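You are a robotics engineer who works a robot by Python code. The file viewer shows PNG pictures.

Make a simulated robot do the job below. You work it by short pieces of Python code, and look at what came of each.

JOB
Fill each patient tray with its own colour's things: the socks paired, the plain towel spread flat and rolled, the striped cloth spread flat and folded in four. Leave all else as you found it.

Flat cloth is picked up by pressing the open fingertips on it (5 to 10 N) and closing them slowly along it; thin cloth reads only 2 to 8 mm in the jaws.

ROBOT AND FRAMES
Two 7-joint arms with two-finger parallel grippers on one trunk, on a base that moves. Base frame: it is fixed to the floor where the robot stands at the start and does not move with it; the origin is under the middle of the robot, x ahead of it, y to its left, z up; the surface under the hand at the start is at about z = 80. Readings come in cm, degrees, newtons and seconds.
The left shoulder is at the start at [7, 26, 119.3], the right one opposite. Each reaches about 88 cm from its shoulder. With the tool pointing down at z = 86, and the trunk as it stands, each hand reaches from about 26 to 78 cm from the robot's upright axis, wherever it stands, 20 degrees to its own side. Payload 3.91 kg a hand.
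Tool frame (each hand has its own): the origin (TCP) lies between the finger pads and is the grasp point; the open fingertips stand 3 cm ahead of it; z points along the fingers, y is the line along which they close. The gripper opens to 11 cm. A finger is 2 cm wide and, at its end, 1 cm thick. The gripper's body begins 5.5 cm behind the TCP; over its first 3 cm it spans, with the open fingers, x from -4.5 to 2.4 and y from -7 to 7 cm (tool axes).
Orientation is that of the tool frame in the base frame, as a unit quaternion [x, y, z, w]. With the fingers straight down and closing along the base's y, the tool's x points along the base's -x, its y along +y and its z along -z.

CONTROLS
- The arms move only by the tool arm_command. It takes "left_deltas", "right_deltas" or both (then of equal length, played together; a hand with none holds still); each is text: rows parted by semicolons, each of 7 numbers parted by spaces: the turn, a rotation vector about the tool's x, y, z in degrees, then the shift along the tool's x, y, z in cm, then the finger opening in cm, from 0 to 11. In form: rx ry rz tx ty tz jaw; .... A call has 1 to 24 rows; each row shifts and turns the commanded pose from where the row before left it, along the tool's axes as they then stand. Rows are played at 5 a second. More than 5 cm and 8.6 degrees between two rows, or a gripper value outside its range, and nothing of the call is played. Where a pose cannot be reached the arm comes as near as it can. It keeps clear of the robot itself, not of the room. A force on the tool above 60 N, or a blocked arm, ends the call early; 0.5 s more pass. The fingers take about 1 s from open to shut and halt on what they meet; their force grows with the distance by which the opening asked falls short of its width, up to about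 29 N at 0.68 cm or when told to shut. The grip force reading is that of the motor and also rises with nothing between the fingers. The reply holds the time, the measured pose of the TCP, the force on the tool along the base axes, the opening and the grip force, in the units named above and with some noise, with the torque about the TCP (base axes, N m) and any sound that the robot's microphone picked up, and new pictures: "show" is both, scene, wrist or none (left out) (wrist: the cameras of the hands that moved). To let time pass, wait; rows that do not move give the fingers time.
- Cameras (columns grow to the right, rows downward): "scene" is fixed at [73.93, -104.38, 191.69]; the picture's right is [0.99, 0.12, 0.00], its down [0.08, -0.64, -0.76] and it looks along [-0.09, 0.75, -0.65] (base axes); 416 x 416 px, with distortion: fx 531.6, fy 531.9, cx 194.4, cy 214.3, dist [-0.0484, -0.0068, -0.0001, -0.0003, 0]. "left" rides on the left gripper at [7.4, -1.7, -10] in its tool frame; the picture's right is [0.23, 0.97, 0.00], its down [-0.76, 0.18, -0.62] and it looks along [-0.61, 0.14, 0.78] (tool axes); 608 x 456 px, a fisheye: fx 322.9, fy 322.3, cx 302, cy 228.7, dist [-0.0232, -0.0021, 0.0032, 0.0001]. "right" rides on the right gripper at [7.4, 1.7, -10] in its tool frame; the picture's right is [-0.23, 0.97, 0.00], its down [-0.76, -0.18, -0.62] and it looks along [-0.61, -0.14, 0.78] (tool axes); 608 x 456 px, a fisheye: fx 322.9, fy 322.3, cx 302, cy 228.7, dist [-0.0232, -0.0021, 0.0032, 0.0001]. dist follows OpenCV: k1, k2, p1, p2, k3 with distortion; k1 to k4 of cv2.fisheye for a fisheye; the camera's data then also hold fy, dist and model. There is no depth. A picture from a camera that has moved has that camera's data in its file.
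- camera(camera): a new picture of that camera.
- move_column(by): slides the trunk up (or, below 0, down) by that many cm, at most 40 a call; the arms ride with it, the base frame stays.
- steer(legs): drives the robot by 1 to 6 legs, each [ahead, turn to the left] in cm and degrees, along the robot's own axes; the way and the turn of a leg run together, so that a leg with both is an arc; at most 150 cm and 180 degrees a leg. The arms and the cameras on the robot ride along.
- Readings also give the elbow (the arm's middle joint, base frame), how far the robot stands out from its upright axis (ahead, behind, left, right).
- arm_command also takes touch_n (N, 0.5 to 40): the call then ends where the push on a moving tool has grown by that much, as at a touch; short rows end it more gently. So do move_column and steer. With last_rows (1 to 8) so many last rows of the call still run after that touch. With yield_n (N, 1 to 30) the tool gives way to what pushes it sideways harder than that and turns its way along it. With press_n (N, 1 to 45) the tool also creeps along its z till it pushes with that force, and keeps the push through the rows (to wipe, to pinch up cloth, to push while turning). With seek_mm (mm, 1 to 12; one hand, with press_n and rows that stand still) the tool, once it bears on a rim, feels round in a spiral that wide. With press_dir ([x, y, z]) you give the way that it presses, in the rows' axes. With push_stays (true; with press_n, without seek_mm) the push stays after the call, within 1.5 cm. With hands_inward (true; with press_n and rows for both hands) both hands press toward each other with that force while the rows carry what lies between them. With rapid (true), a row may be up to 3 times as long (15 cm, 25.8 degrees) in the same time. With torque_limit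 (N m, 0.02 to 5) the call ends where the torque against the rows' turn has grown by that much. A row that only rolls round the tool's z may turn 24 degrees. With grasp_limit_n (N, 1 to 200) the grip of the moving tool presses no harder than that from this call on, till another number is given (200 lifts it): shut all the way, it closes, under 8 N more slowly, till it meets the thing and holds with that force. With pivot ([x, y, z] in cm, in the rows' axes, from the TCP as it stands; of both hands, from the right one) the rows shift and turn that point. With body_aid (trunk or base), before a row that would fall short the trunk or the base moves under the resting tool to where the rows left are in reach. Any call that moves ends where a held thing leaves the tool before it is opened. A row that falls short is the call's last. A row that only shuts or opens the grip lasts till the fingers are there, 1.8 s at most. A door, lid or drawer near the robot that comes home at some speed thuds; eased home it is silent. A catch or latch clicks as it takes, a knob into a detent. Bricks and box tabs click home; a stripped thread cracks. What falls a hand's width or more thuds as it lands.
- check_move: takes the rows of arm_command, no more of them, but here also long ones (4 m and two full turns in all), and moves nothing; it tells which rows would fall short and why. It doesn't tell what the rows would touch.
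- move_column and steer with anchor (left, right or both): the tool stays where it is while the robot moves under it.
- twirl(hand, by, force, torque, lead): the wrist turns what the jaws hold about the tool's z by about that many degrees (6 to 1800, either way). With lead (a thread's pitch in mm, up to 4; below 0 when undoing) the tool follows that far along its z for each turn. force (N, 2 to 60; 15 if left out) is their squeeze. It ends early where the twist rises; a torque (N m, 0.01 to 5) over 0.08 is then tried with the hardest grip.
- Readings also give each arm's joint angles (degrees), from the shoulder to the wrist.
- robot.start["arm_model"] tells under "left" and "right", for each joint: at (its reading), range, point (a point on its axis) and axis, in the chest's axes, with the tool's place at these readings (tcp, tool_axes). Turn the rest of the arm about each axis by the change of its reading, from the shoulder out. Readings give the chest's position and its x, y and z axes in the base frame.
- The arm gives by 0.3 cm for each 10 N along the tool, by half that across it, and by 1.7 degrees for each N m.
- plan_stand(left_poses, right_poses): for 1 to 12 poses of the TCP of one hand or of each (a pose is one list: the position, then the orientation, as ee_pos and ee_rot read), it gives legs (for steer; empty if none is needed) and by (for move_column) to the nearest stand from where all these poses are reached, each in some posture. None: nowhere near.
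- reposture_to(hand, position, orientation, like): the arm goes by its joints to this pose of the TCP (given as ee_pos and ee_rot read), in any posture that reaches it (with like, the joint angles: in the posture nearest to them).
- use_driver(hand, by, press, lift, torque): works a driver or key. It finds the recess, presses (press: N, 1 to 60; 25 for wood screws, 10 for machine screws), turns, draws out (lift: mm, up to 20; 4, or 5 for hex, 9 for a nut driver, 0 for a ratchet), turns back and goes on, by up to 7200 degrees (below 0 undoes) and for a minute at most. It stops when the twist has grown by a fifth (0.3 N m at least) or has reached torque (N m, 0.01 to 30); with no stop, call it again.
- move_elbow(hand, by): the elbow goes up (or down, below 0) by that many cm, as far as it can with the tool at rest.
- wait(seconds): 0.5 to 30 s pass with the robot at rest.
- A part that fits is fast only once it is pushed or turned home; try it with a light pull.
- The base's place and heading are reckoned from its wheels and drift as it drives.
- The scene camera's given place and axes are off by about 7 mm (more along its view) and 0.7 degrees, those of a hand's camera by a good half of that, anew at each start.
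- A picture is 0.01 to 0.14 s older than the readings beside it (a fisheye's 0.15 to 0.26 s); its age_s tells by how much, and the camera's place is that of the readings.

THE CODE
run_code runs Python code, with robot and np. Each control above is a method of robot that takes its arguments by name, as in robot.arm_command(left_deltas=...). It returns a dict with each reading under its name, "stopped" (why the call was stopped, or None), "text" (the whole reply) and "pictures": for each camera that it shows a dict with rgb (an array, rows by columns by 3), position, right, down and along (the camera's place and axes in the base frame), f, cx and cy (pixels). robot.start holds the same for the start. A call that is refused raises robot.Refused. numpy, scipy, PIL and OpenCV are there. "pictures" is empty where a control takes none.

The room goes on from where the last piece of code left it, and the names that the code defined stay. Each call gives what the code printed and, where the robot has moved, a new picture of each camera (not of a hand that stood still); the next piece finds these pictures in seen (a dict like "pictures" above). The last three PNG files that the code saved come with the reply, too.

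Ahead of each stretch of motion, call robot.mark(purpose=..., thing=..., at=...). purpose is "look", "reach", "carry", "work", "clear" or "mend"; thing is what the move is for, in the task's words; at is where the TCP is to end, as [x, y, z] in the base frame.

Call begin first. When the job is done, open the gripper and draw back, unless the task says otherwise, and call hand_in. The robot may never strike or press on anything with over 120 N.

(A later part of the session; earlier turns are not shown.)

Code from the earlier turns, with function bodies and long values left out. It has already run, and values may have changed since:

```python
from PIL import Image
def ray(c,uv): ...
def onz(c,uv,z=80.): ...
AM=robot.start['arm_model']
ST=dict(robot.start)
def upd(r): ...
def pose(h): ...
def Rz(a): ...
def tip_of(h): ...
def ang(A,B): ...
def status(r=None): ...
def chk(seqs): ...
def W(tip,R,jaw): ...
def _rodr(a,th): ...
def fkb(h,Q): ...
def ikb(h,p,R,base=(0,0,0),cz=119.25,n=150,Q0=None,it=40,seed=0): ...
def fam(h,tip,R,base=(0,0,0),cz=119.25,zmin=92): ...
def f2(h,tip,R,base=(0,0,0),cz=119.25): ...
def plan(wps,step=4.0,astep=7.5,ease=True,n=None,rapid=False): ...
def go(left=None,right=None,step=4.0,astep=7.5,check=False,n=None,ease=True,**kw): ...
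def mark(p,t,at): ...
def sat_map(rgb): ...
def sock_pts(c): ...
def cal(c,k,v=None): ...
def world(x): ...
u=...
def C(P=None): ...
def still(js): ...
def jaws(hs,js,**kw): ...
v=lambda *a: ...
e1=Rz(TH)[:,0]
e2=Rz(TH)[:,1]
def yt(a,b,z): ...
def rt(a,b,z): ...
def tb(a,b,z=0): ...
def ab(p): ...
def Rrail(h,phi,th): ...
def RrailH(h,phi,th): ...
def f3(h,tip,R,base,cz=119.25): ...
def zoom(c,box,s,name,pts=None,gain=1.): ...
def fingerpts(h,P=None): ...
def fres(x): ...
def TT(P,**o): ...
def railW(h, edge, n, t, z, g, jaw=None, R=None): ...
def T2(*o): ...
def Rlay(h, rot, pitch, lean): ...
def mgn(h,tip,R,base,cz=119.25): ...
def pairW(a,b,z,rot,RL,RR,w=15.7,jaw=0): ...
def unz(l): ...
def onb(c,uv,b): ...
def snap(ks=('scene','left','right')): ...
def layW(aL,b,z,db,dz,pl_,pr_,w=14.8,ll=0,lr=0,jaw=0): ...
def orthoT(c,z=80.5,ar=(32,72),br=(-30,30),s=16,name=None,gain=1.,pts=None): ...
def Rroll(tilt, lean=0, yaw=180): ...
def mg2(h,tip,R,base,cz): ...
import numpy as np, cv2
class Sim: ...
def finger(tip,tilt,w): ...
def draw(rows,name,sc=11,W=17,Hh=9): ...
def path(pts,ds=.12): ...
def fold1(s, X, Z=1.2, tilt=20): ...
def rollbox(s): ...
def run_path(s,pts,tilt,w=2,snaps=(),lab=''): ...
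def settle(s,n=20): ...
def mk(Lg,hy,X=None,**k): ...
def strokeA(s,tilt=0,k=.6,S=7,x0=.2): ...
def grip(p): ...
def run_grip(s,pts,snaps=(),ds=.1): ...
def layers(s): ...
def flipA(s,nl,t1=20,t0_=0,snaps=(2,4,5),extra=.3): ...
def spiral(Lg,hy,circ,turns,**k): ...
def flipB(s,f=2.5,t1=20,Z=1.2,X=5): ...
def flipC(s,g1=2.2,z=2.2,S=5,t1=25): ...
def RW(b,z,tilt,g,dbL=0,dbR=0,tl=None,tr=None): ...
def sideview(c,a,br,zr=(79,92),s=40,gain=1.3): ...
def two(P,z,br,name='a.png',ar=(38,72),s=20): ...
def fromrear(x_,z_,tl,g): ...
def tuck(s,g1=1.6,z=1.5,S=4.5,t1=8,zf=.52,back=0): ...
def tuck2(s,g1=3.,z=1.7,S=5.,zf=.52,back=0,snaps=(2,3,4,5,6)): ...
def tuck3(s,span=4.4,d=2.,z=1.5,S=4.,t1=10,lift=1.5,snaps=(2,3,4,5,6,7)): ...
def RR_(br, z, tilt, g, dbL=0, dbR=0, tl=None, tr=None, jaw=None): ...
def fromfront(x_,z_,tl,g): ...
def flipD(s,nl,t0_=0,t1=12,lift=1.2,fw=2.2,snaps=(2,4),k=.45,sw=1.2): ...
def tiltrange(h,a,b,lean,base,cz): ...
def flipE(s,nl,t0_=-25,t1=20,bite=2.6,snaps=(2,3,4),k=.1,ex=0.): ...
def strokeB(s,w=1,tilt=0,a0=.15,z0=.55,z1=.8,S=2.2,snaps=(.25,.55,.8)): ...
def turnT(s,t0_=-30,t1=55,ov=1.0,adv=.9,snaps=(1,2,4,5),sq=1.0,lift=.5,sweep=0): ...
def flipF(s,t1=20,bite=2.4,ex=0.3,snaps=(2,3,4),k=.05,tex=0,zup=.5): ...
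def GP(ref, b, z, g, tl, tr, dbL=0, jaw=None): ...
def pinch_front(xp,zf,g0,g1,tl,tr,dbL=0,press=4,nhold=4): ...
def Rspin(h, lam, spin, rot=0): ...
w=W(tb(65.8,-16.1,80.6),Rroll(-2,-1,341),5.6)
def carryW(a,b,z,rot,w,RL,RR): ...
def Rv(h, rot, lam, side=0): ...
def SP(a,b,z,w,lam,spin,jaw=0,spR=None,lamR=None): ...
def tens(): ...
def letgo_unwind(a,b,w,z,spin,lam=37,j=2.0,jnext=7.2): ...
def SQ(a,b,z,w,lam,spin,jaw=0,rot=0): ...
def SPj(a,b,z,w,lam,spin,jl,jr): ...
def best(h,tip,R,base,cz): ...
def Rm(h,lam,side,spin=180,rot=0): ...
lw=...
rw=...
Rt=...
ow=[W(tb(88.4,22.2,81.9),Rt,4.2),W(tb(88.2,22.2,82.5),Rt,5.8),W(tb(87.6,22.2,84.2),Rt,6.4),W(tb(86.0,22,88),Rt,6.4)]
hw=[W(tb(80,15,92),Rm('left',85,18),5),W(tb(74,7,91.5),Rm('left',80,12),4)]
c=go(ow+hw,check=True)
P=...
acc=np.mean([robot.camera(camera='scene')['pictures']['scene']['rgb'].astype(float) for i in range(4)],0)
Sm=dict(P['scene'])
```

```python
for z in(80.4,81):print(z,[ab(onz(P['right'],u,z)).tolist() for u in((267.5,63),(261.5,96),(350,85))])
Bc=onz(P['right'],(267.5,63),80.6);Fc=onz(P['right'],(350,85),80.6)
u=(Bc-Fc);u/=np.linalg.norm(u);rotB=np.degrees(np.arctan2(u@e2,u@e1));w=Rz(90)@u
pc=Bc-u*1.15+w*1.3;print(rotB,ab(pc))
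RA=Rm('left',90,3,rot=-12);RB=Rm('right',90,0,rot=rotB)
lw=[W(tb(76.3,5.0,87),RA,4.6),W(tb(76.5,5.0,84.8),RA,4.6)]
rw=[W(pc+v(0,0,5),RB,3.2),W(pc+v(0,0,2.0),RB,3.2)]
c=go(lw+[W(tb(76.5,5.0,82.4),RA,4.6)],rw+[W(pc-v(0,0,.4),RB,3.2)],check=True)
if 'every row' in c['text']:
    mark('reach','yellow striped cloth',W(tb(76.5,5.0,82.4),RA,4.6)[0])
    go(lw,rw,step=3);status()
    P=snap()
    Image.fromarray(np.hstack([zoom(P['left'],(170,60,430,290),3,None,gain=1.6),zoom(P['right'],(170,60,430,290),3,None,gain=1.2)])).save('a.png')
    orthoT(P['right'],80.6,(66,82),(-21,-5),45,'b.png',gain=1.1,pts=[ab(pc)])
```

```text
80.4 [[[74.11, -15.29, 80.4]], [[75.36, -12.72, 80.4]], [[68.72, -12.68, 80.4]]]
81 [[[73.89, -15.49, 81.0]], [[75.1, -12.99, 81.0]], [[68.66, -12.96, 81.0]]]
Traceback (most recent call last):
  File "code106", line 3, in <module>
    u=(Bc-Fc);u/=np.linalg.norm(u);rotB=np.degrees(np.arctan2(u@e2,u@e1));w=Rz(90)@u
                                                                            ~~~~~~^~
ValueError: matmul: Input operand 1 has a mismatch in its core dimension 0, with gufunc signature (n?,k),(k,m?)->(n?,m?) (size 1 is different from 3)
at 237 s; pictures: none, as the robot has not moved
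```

```python
Bc=onz(P['right'],(267.5,63),80.6)[0];Fc=onz(P['right'],(350,85),80.6)[0]
u=(Bc-Fc);u/=np.linalg.norm(u);rotB=np.degrees(np.arctan2(u@e2,u@e1));w=Rz(90)@u
pc=Bc-u*1.15+w*1.3;print(rotB,ab(pc))
RA=Rm('left',90,3,rot=-12);RB=Rm('right',90,0,rot=rotB)
lw=[W(tb(76.3,5.0,87),RA,4.6),W(tb(76.5,5.0,84.8),RA,4.6)]
rw=[W(pc+v(0,0,5),RB,3.2),W(pc+v(0,0,2.0),RB,3.2)]
c=go(lw+[W(tb(76.5,5.0,82.4),RA,4.6)],rw+[W(pc-v(0,0,.4),RB,3.2)],check=True)
if 'every row' in c['text']:
    mark('reach','yellow striped cloth',W(tb(76.5,5.0,82.4),RA,4.6)[0])
    go(lw,rw,step=3);status()
    P=snap()
    Image.fromarray(np.hstack([zoom(P['left'],(170,60,430,290),3,None,gain=1.6),zoom(P['right'],(170,60,430,290),3,None,gain=1.2)])).save('a.png')
    orthoT(P['right'],80.6,(66,82),(-21,-5),45,'b.png',gain=1.1,pts=[ab(pc)])
```

```text
-25.868072586956224 [ 73.57 -13.69  80.6 ]
7 rows; every row is in reach
left tip [75.99  9.86 84.8 ] gap 4.56 F [-0.3, -0.6, 0.6] gripF 0.2 q [81.5, -18.5, -135.2, 20.8, -60.7, 33.2, 39.1]
right tip [74.26 -8.92 82.59] gap 3.38 F [0.6, -0.3, 0.5] gripF 0.1 q [80.9, 7.1, -108.6, 51.3, -69.0, 5.0, 74.0]
t 239.3 stopped None base [10.76, -0.17, 5.3] chest z 127.3
at 239 s; pictures: scene, right, left, a.png, b.png
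```

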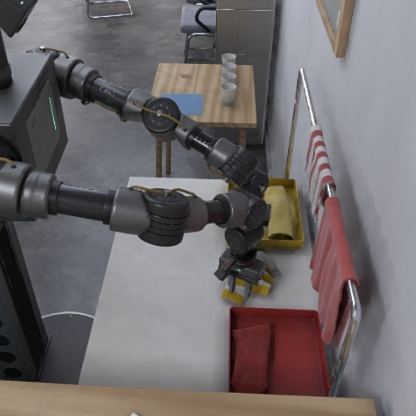

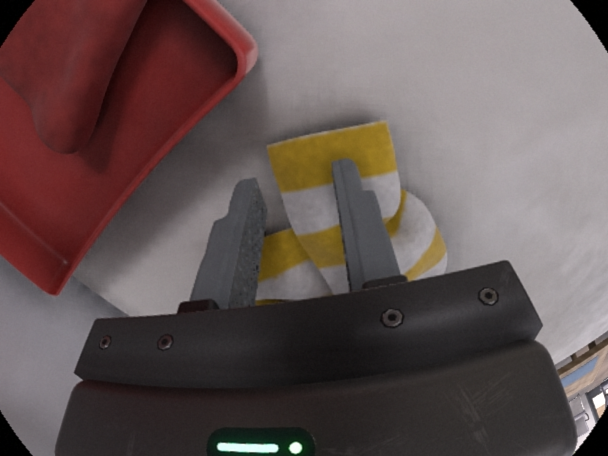

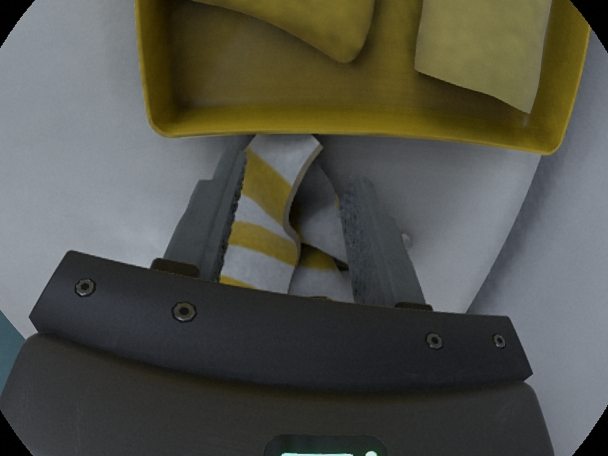

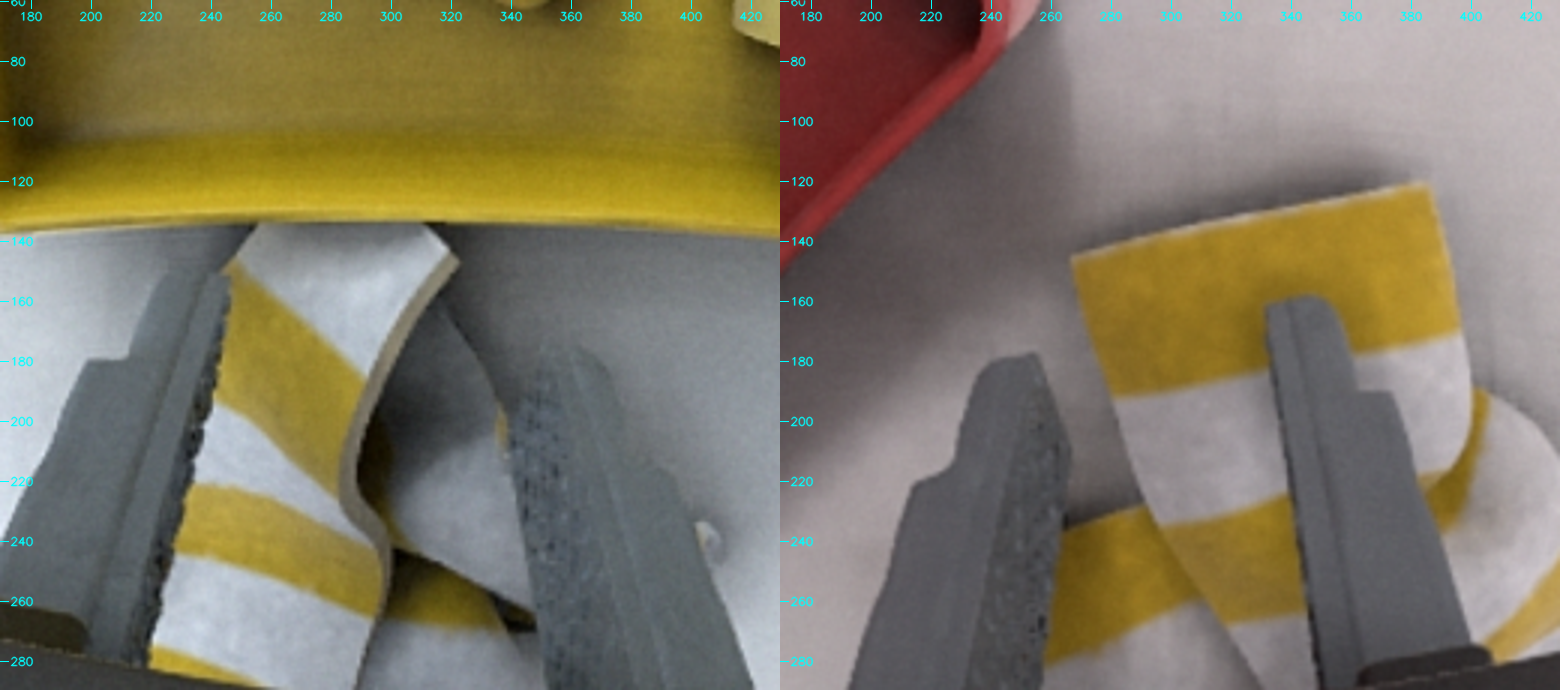

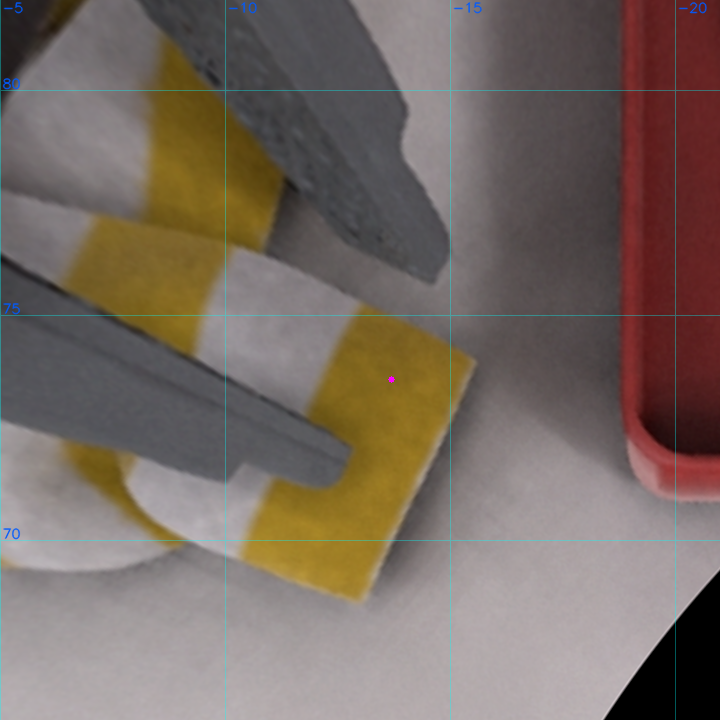

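```python
Pn=P
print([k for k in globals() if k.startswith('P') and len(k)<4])
# earlier right view: rebuild its ray from the two points measured on it
r0=[(np.array([74.11,-15.29,80.4]),np.array([73.89,-15.49,81.0])),(np.array([75.36,-12.72,80.4]),np.array([75.1,-12.99,81.0])),(np.array([68.72,-12.68,80.4]),np.array([68.66,-12.96,81.0]))]
for (p,q),uv in zip(r0,[(267.3,145),(280.5,191.5),(386.5,121)]):
    for z in(80.4,80.8,81.2):
        print(z,ab(onz(P['right'],uv,z))[0],np.round(p+(q-p)*(z-80.4)/.6,2))
print(ab(P['right']['position']),ab(P['left']['position']))
for z in(83.4,83.8,84.2):print('A',ab(onz(P['left'],(322.5,147),z)),ab(onz(P['left'],(292,186),z)),ab(onz(P['left'],(300,134),84.1)))
```

```text
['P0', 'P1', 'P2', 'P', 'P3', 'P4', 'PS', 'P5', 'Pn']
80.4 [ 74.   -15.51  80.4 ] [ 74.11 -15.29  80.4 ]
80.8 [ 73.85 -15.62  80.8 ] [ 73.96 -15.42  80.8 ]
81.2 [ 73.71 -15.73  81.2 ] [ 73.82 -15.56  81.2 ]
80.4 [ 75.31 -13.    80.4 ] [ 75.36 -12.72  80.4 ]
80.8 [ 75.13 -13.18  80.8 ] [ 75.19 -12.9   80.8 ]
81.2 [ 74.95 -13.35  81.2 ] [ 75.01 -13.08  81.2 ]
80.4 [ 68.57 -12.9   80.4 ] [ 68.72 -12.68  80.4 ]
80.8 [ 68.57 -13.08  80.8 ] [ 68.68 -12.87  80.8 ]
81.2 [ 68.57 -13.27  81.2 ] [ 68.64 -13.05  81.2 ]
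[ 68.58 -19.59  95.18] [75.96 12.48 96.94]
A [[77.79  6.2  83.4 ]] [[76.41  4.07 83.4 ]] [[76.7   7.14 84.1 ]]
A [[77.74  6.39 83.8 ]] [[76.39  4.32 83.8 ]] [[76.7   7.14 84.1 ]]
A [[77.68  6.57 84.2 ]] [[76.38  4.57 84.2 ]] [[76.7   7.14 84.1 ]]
at 239 s; pictures: none, as the robot has not moved
```

```python
pc2=pc+tb(-.05,-.15,0);pc2[2]=80.5
go([W(tb(76.5,5.0,82.4),RA,4.4)],[W(pc2,RB,3.2)],step=1.2);status()
mark('reach','yellow striped cloth',pose('right')[0])
jaws(['right'],[3.2]*4,press_n=5);status()
jaws(['right'],[1.6,0],press_n=5)
jaws(['left'],[0]);status()
P=snap()
Image.fromarray(np.hstack([zoom(P['left'],(170,60,430,290),3,None,gain=1.6),zoom(P['right'],(170,60,430,290),3,None,gain=1.2)])).save('a.png')
```

```text
left tip [75.98  9.97 82.43] gap 4.56 F [-0.1, -0.6, 0.4] gripF 0.0 q [79.8, -18.0, -139.3, 22.5, -54.8, 34.1, 43.9]
right tip [74.27 -9.02 80.71] gap 3.09 F [0.5, 0.3, 5.4] gripF 0.0 q [79.1, 6.1, -109.5, 48.1, -67.3, 5.5, 72.7]
t 240.6 stopped None base [10.76, -0.17, 5.3] chest z 127.24
left tip [75.97  9.97 82.44] gap 4.56 F [-0.1, -0.6, 0.5] gripF 0.0 q [79.8, -18.0, -139.3, 22.5, -54.8, 34.1, 43.9]
right tip [74.26 -9.02 80.72] gap 3.09 F [0.8, 0.1, 5.1] gripF 0.0 q [79.1, 6.1, -109.5, 48.1, -67.3, 5.5, 72.7]
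t 241.6 stopped None base [10.76, -0.17, 5.3] chest z 127.23
left tip [75.93  9.92 82.47] gap 0.29 F [-0.3, -0.9, 0.5] gripF 29.0 q [79.9, -17.9, -138.9, 22.7, -54.9, 33.8, 43.7]
right tip [74.24 -9.   80.75] gap 0.66 F [-0.4, 0.9, 5.2] gripF 11.0 q [79.1, 5.9, -109.5, 48.0, -67.5, 5.3, 72.6]
t 246.5 stopped None base [10.76, -0.17, 5.3] chest z 127.24
at 247 s; pictures: scene, right, left, a.png
```

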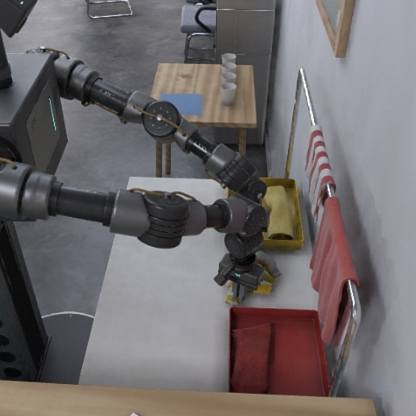

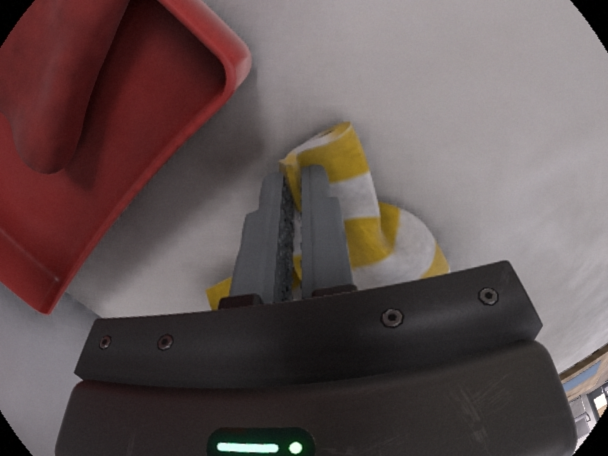

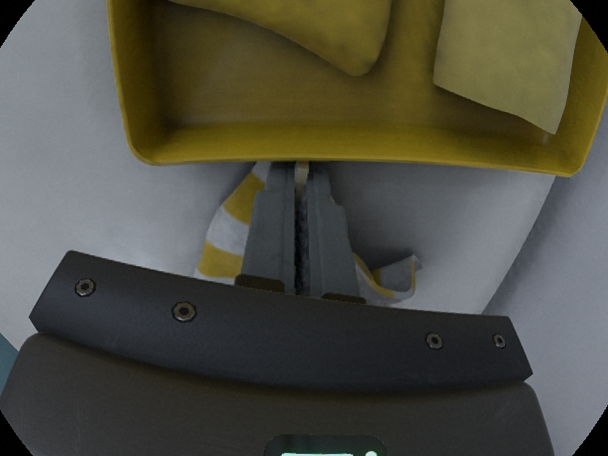

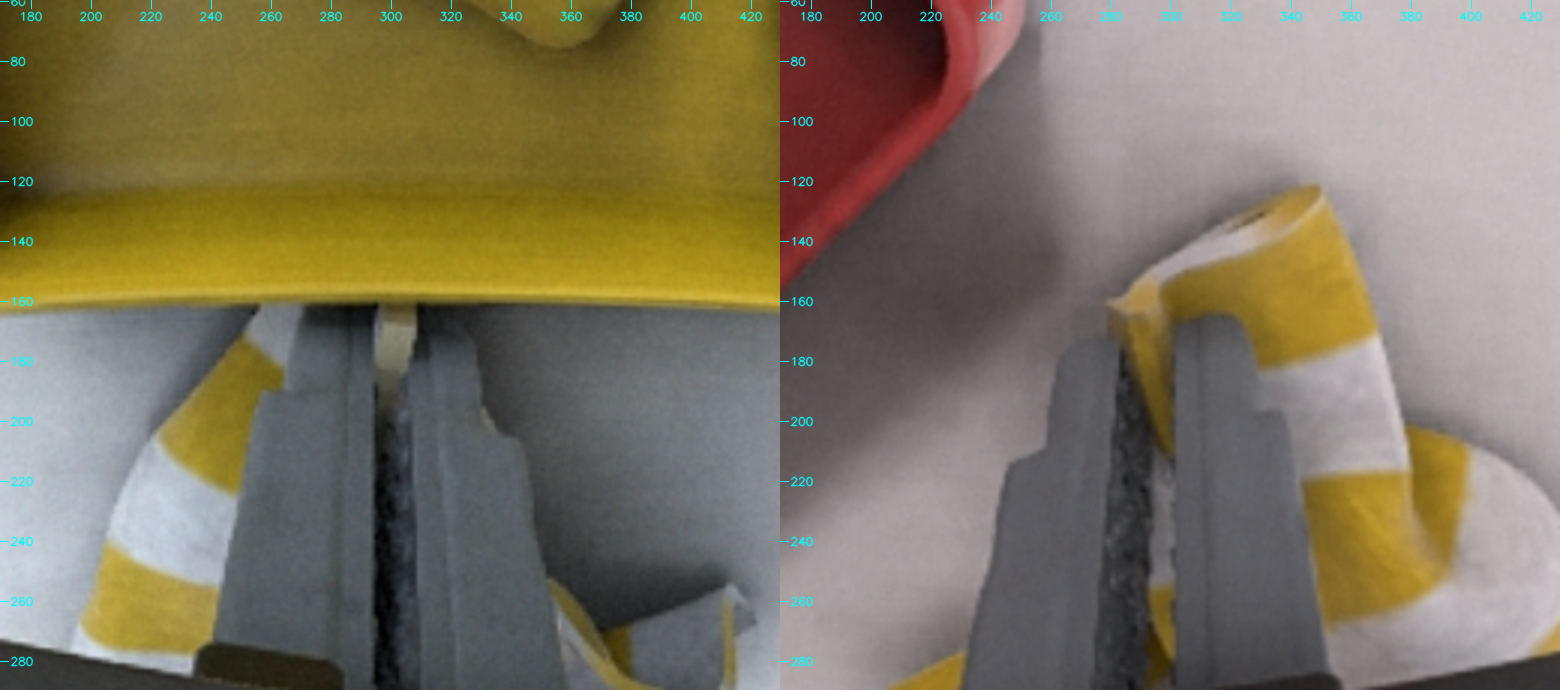

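```python
RA2=Rm('left',88,4,rot=-4);RB2=Rm('right',88,2,rot=-12)
lw=[W(tb(76.2,4.8,86),RA,0),W(tb(72.5,5.2,93),RA2,0)]
rw=[W(tb(73.3,-13.8,84.5),RB,0),W(tb(71,-14.2,92.5),RB2,0)]
c=go(lw,rw,check=True)
if 'every row' in c['text']:
    mark('work','yellow striped cloth',lw[-1][0])
    go(lw,rw,step=3);status()
    P=snap()
    Image.fromarray(np.hstack([zoom(P['left'],(130,40,470,300),3,None,gain=1.6),zoom(P['right'],(130,40,470,300),3,None,gain=1.2)])).save('a.png')
    zoom(P['scene'],(180,190,310,320),7,'b.png',gain=1.1)
```

```text
5 rows; every row is in reach
left tip [72.17  9.86 92.99] gap 0.33 F [-0.4, -0.7, 0.1] gripF 12.7 q [94.1, -1.9, -113.4, 60.7, -67.5, 12.7, 59.3]
right tip [71.81 -9.71 92.29] gap 0.59 F [0.3, -0.2, 0.2] gripF 11.0 q [93.9, 16.1, -110.7, 78.4, -69.1, 5.7, 77.1]
t 248.4 stopped None base [10.76, -0.17, 5.3] chest z 127.41
at 249 s; pictures: scene, right, left, b.png
```

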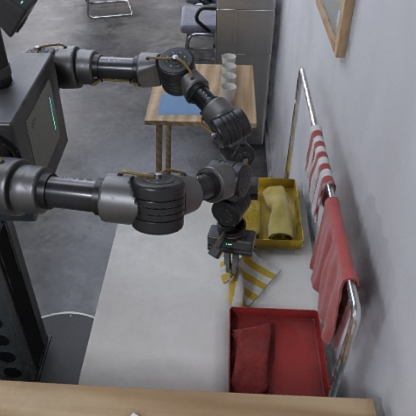

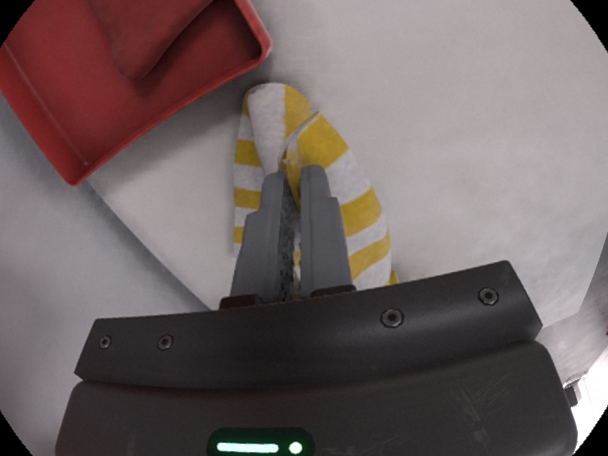

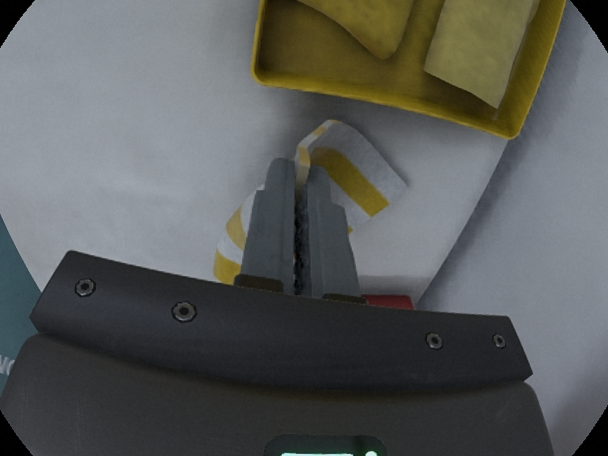

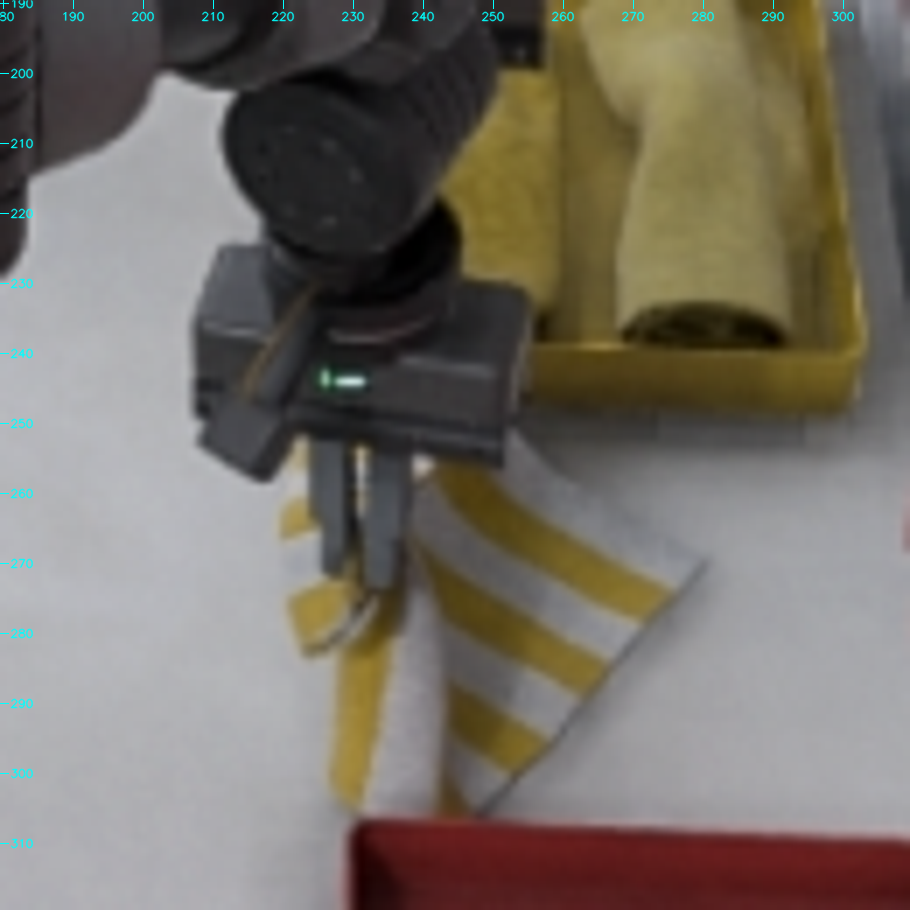

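```python
RLh=Rm('left',85,8)
lw=[W(tb(70.5,5.4,95.5),RA2,0),W(tb(68,5.8,98.5),RA2,0),W(tb(62,8.5,108),RLh,0),W(tb(58,10,113),RLh,0)]
rw=[W(tb(69,-14.2,95),RB2,1.8),W(tb(66.8,-14.6,97.5),Rm('right',84,2,rot=-10),4),W(tb(62,-15,98),Rm('right',62,2,rot=-4),4.5),W(tb(58,-13,96),Rm('right',45,0),4.5)]
c=go(lw,rw,check=True)
if 'every row' in c['text']:
    mark('mend','yellow striped cloth',lw[-1][0])
    go(lw,rw,step=3.2,astep=7);status();print(ab(ST['right_elbow']))
    P=snap()
    zoom(P['scene'],(140,150,290,310),6,'b.png',gain=1.1)
```

```text
9 rows; every row is in reach
left tip [ 57.26  13.63 112.97] gap 0.33 F [-0.1, -0.7, 0.0] gripF 12.6 q [121.5, 18.0, -103.1, 115.4, -69.8, 17.5, 97.4]
right tip [58.71 -9.21 96.09] gap 4.43 F [0.5, 0.3, 0.3] gripF 0.0 q [82.0, 51.0, -99.8, 114.2, -37.3, 9.7, 63.3]
t 251.6 stopped None base [10.76, -0.17, 5.3] chest z 127.29
[ 45.08 -52.92 123.09]
at 254 s; pictures: scene, right, left, b.png
```

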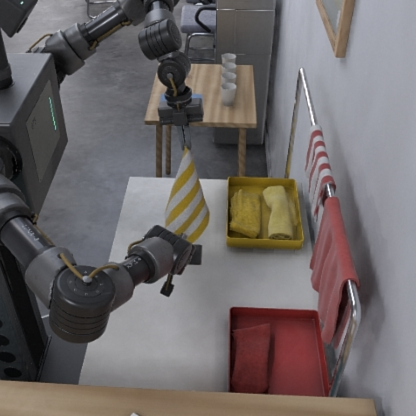

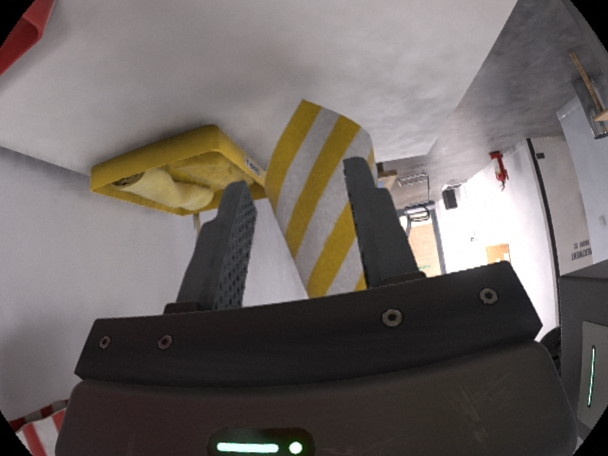

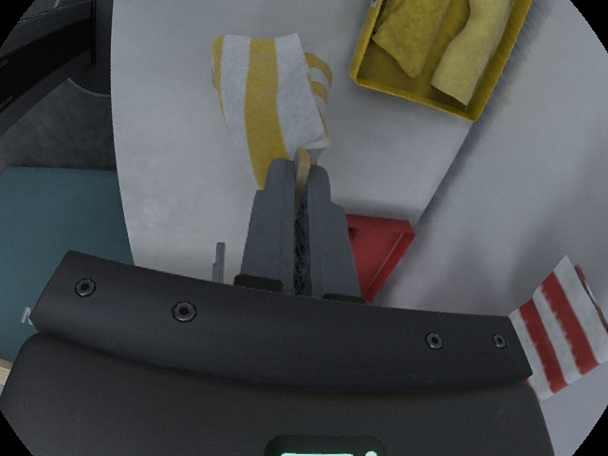

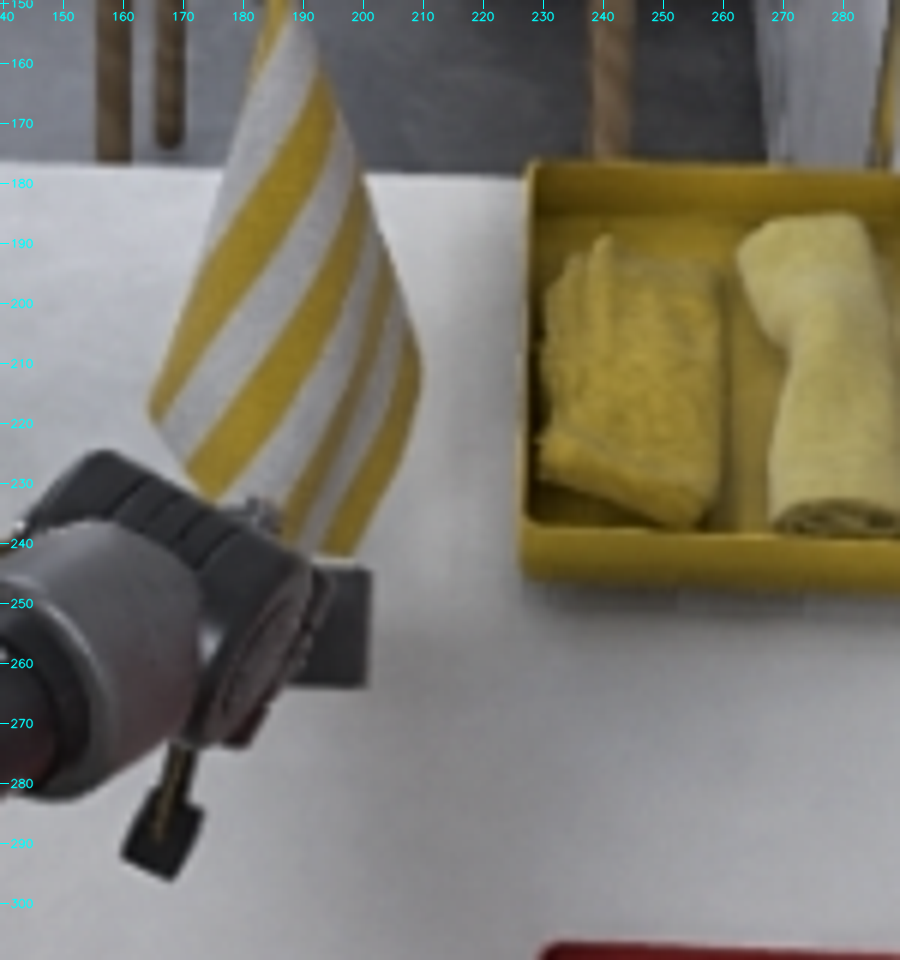

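```python
P=snap()
zoom(P['left'],(190,20,360,200),6,'a.png',gain=1.7)
zoom(P['right'],(230,85,420,305),5,'b.png',gain=1.2)
zoom(P['scene'],(150,130,230,255),8,'c.png',gain=1.2)
print(ab(P['left']['position']),ab(P['right']['position']),ab(P['scene']['position']))
```

```text
[ 54.96  18.29 124.2 ] [ 56.15 -27.28  99.68] [  66.56 -109.26  191.2 ]
at 259 s; pictures: a.png, b.png, c.png
```

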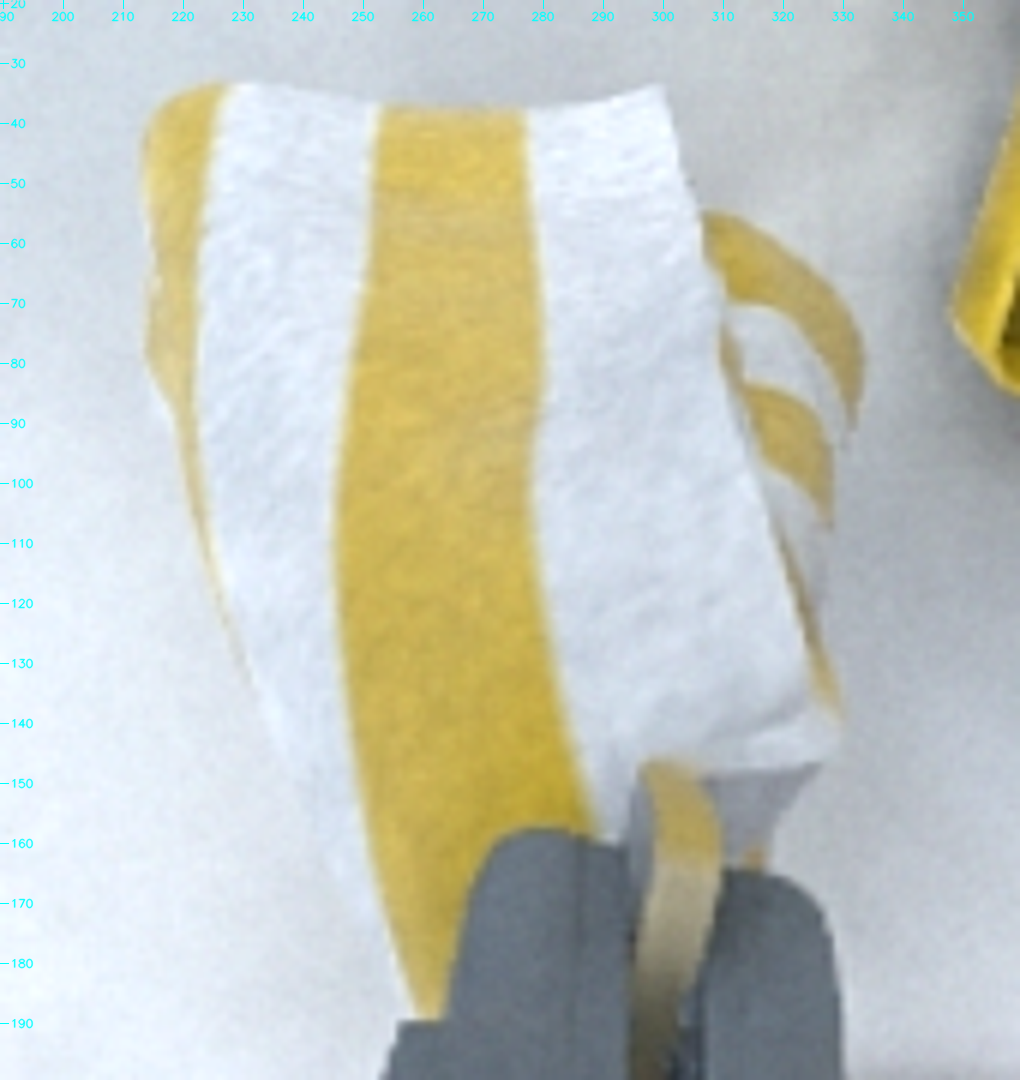

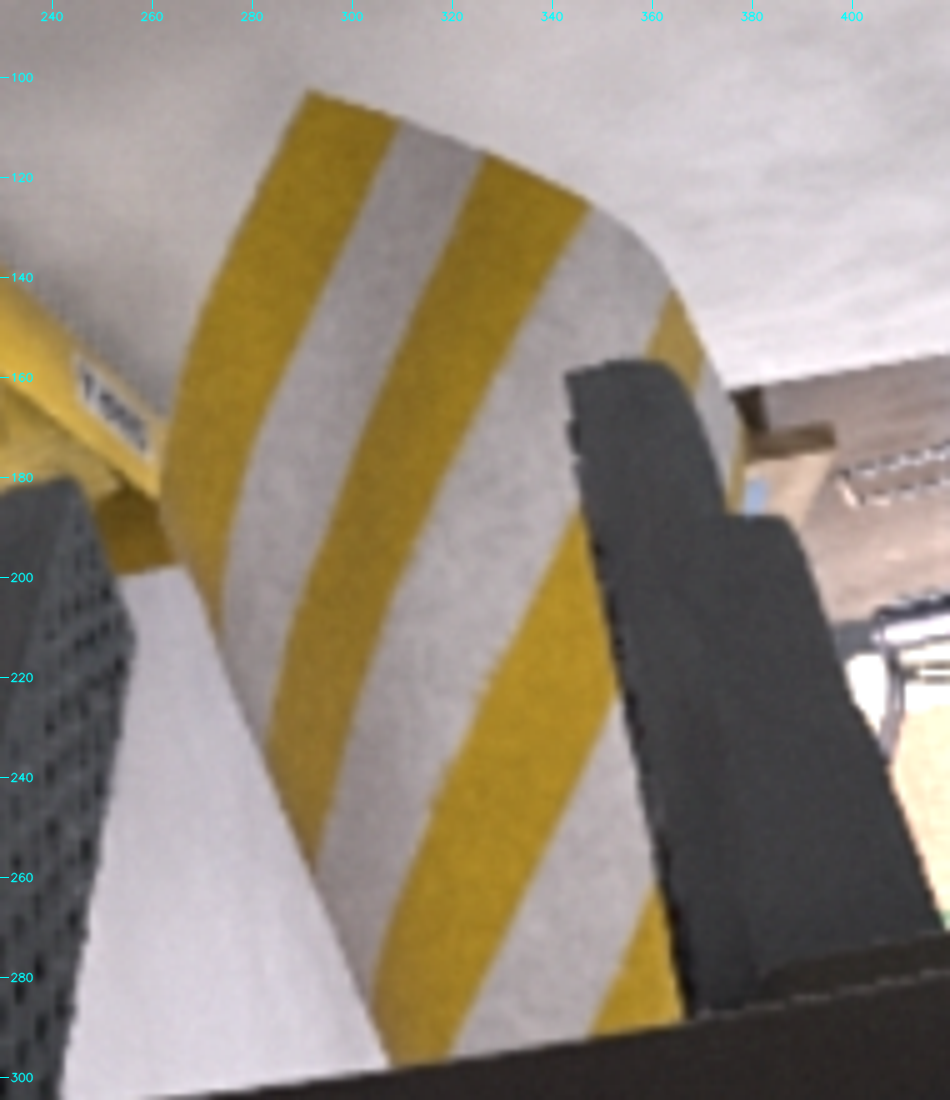

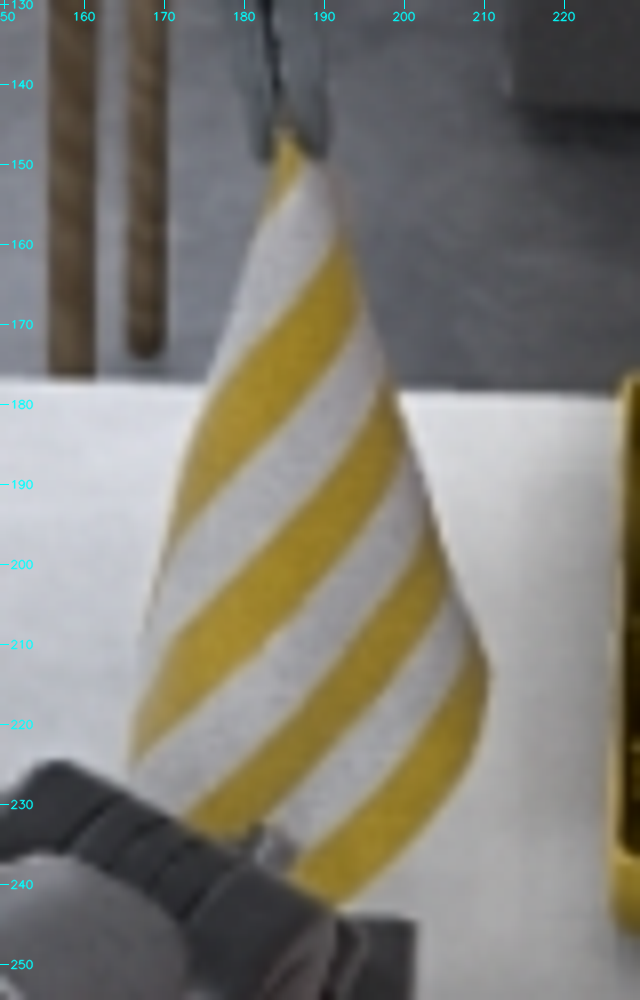

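```python
def onsph(c,uv,cen,r):
    o=np.asarray(c['position']);d=np.ravel(ray(c,uv));d=d/np.linalg.norm(d);m=o-cen
    bq=m@d;D=bq*bq-(m@m-r*r)
    return [ab(o+d*(-bq+s*np.sqrt(max(D,0)))) for s in(-1,1)]
tl=tip_of('left')
for r in(22,23,24):print('D',r,onsph(P['left'],(300,34),tl,r)[1],'Dw',onsph(P['left'],(277.5,37.5),tl,r+.2)[1],'Bedge',onsph(P['left'],(306,55),tl,r)[1],onsph(P['left'],(333,80),tl,r+1)[1])
for r in(31,32,33):print('C',r,onsph(P['right'],(291.5,103),tl,r))
ims=[]
for i in range(4):
    Q=snap(('left',));ims.append(zoom(Q['left'],(190,10,360,170),3,None,gain=1.6))
Image.fromarray(np.hstack(ims)).save('a.png')
print(AM['left']['range'])
```

```text
D 22 [59.97 13.03 91.28] Dw [57.9  12.15 90.88] Bedge [61.13 10.89 91.21] [64.73  8.67 91.  ]
D 23 [60.13 12.87 90.26] Dw [57.99 11.96 89.86] Bedge [61.32 10.66 90.22] [65.01  8.4  90.06]
D 24 [60.28 12.71 89.24] Dw [58.08 11.77 88.84] Bedge [61.5  10.44 89.23] [65.29  8.12 89.12]
C 31 [array([ 57.74, -12.14,  91.18]), array([59.3 ,  2.73, 82.84])]
C 32 [array([ 57.45, -14.85,  92.7 ]), array([59.58,  5.44, 81.32])]
C 33 [array([ 57.22, -17.03,  93.93]), array([59.81,  7.62, 80.1 ])]
[[-66.0, 170.0], [-23.0, 147.0], [-147.0, 147.0], [2.0, 144.0], [-84.0, 84.0], [-115.0, 115.0], [-172.0, 172.0]]
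at 262 s; pictures: none, as the robot has not moved
```

```python
Image.fromarray(np.vstack([np.hstack(ims[:2]),np.hstack(ims[2:])])).save('a.png')
```

```text
at 262 s; pictures: a.png
```

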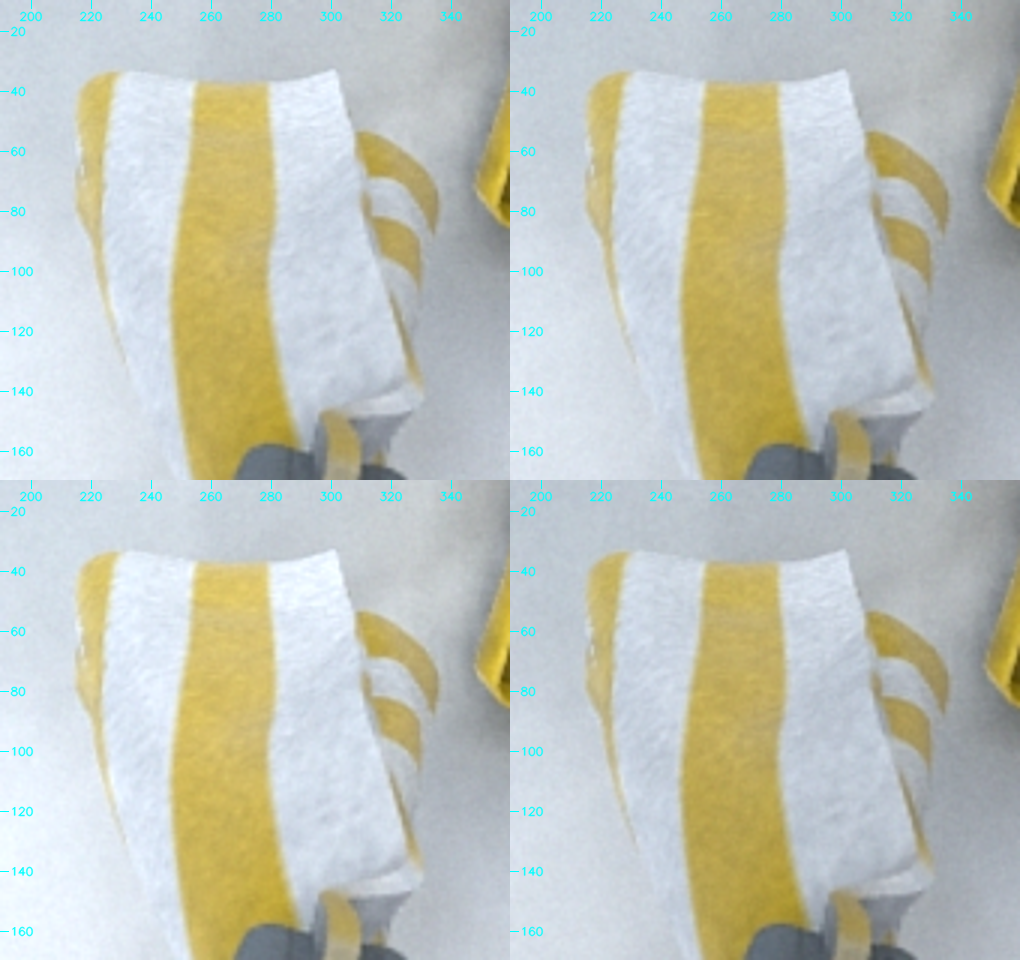

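```python
def q_of(h):return np.array(ST[h+'_joint angles'],float)
def follow(h,wps,cz=None):
    q=q_of(h);cz=cz or ST['chest position'][2]
    for p,R,_ in wps:
        Q,mg,E=ikb(h,p,R,tuple(ST['robot x, y, heading']),cz,Q0=q)
        if not len(Q):print(h,'no ik');continue
        q=Q[0];print(h,np.round(q).astype(int),'mg',int(mg[0]),'elbow',ab(E[0]).round())
R0=pose('left')[1]
Rl1=Rm('left',90,6,spin=60)
print(ang(Rl1,Rz(-120)@R0),ab(Rl1[:,0]))
lw=[W(tb(58,10.5,113.3),Rm('left',88,7,spin=120),0),W(tb(58,11,113.3),Rl1,0)]
Rr1=Rm('right',20,0,rot=-7)
rw=[W(tb(58.3,-8,95),Rm('right',32,0,rot=-3),3.2),W(tb(58.6,-1.5,93),Rr1,2.6)]
follow('left',lw);follow('right',rw+[W(tb(60,9.5,90.5),Rr1,2.6)])
c=go(lw,rw,check=True)
```

```text
14.811930979253884 [ 0.86 -0.5   0.09]
left [ 125   17 -108  115  -68   20   37] mg 15 elbow [ 48.  34. 148.]
left [ 128   15 -112  114  -65   23  -23] mg 18 elbow [ 47.  33. 149.]
right [ 71  48 -97 112 -23   9  61] mg 32 elbow [ 45. -52. 118.]
right [ 60  42 -96 106  -8   7  56] mg 37 elbow [ 45. -49. 112.]
right [ 58  25 -95  95  -7   2  57] mg 48 elbow [ 49. -39. 108.]
18 rows; every row is in reach
at 262 s; pictures: scene
```

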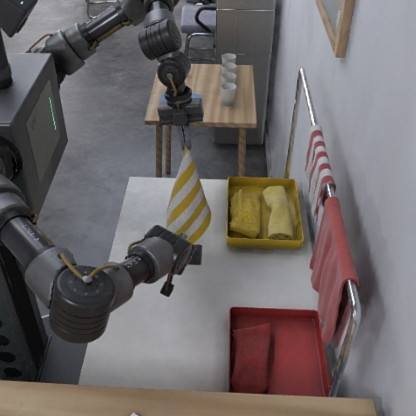

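```python
lw=[W(tb(58,10.5,113.3),Rz(-60)@R0,0),W(tb(58,11,113.3),Rz(-120)@R0,0)]
follow('left',lw)
c=go(lw,rw,check=True)
if 'every row' in c['text']:
    mark('mend','yellow striped cloth',rw[-1][0])
    go(lw,rw,astep=8.2);status();print(ab(ST['right_elbow']))
    P=snap()
    Image.fromarray(np.hstack([zoom(P['left'],(190,10,380,200),4,None,gain=1.5),zoom(P['right'],(200,80,390,270),4,None,gain=1.2)])).save('a.png')
```

```text
left [ 122   21 -107  110  -65   27   31] mg 19 elbow [ 48.  37. 146.]
left [ 126   15 -116  102  -63   39  -34] mg 21 elbow [ 48.  33. 148.]
17 rows; every row is in reach
left tip [ 57.19  14.69 113.32] gap 0.33 F [-0.7, -0.7, 0.2] gripF 12.5 q [126.4, 13.9, -116.9, 102.3, -61.5, 39.2, -32.9]
right tip [58.61  2.29 93.02] gap 2.73 F [0.6, -0.2, -0.1] gripF 0.0 q [59.8, 42.4, -95.3, 106.7, -8.1, 7.6, 55.8]
t 265.9 stopped None base [10.76, -0.17, 5.3] chest z 127.25
[ 44.95 -48.7  111.9 ]
at 268 s; pictures: scene, right, left, a.png
```

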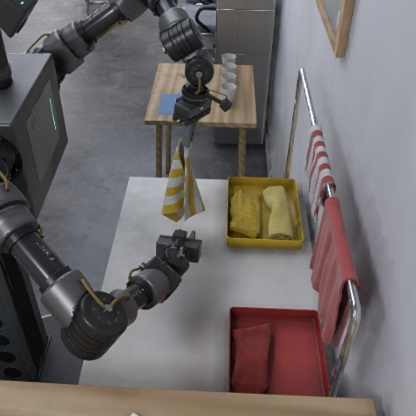

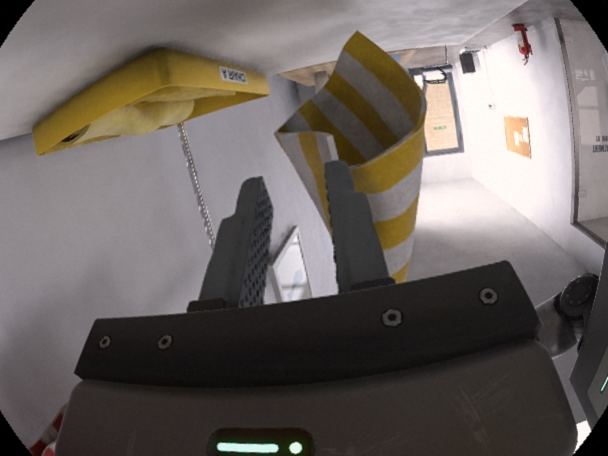

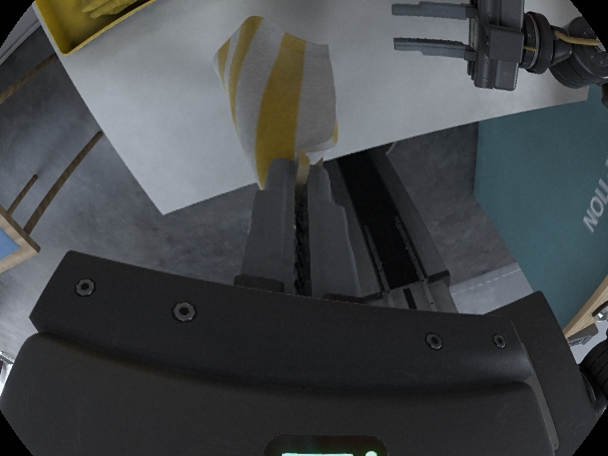

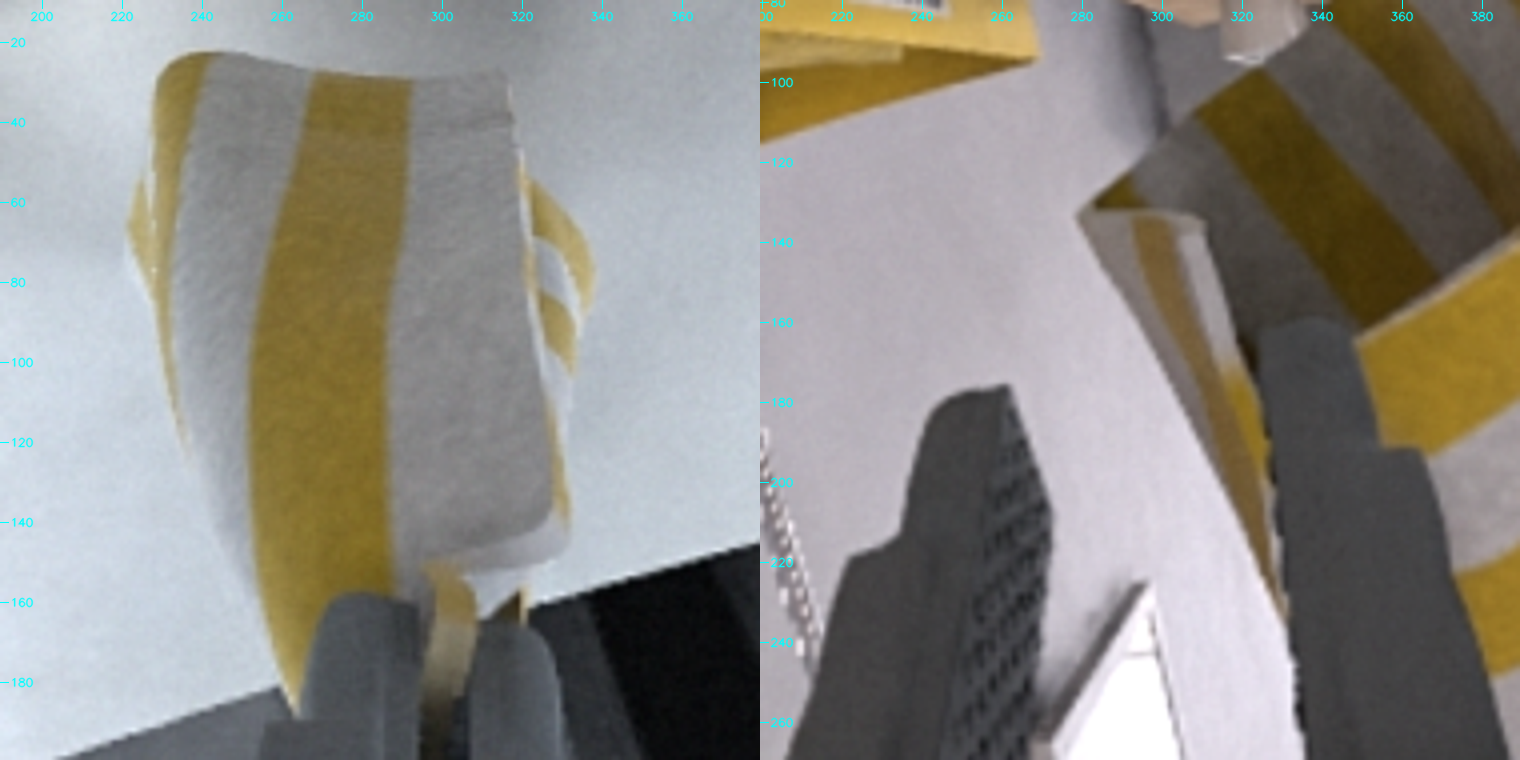

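```python
upd(robot.wait(seconds=1.5))
P=snap()
Image.fromarray(np.hstack([zoom(P['left'],(190,10,380,200),4,None,gain=1.5),zoom(P['right'],(250,20,440,210),4,None,gain=1.3)])).save('a.png')
zoom(P['scene'],(150,130,230,255),8,'c.png',gain=1.2)
```

```text
at 274 s; pictures: scene, a.png, c.png
```

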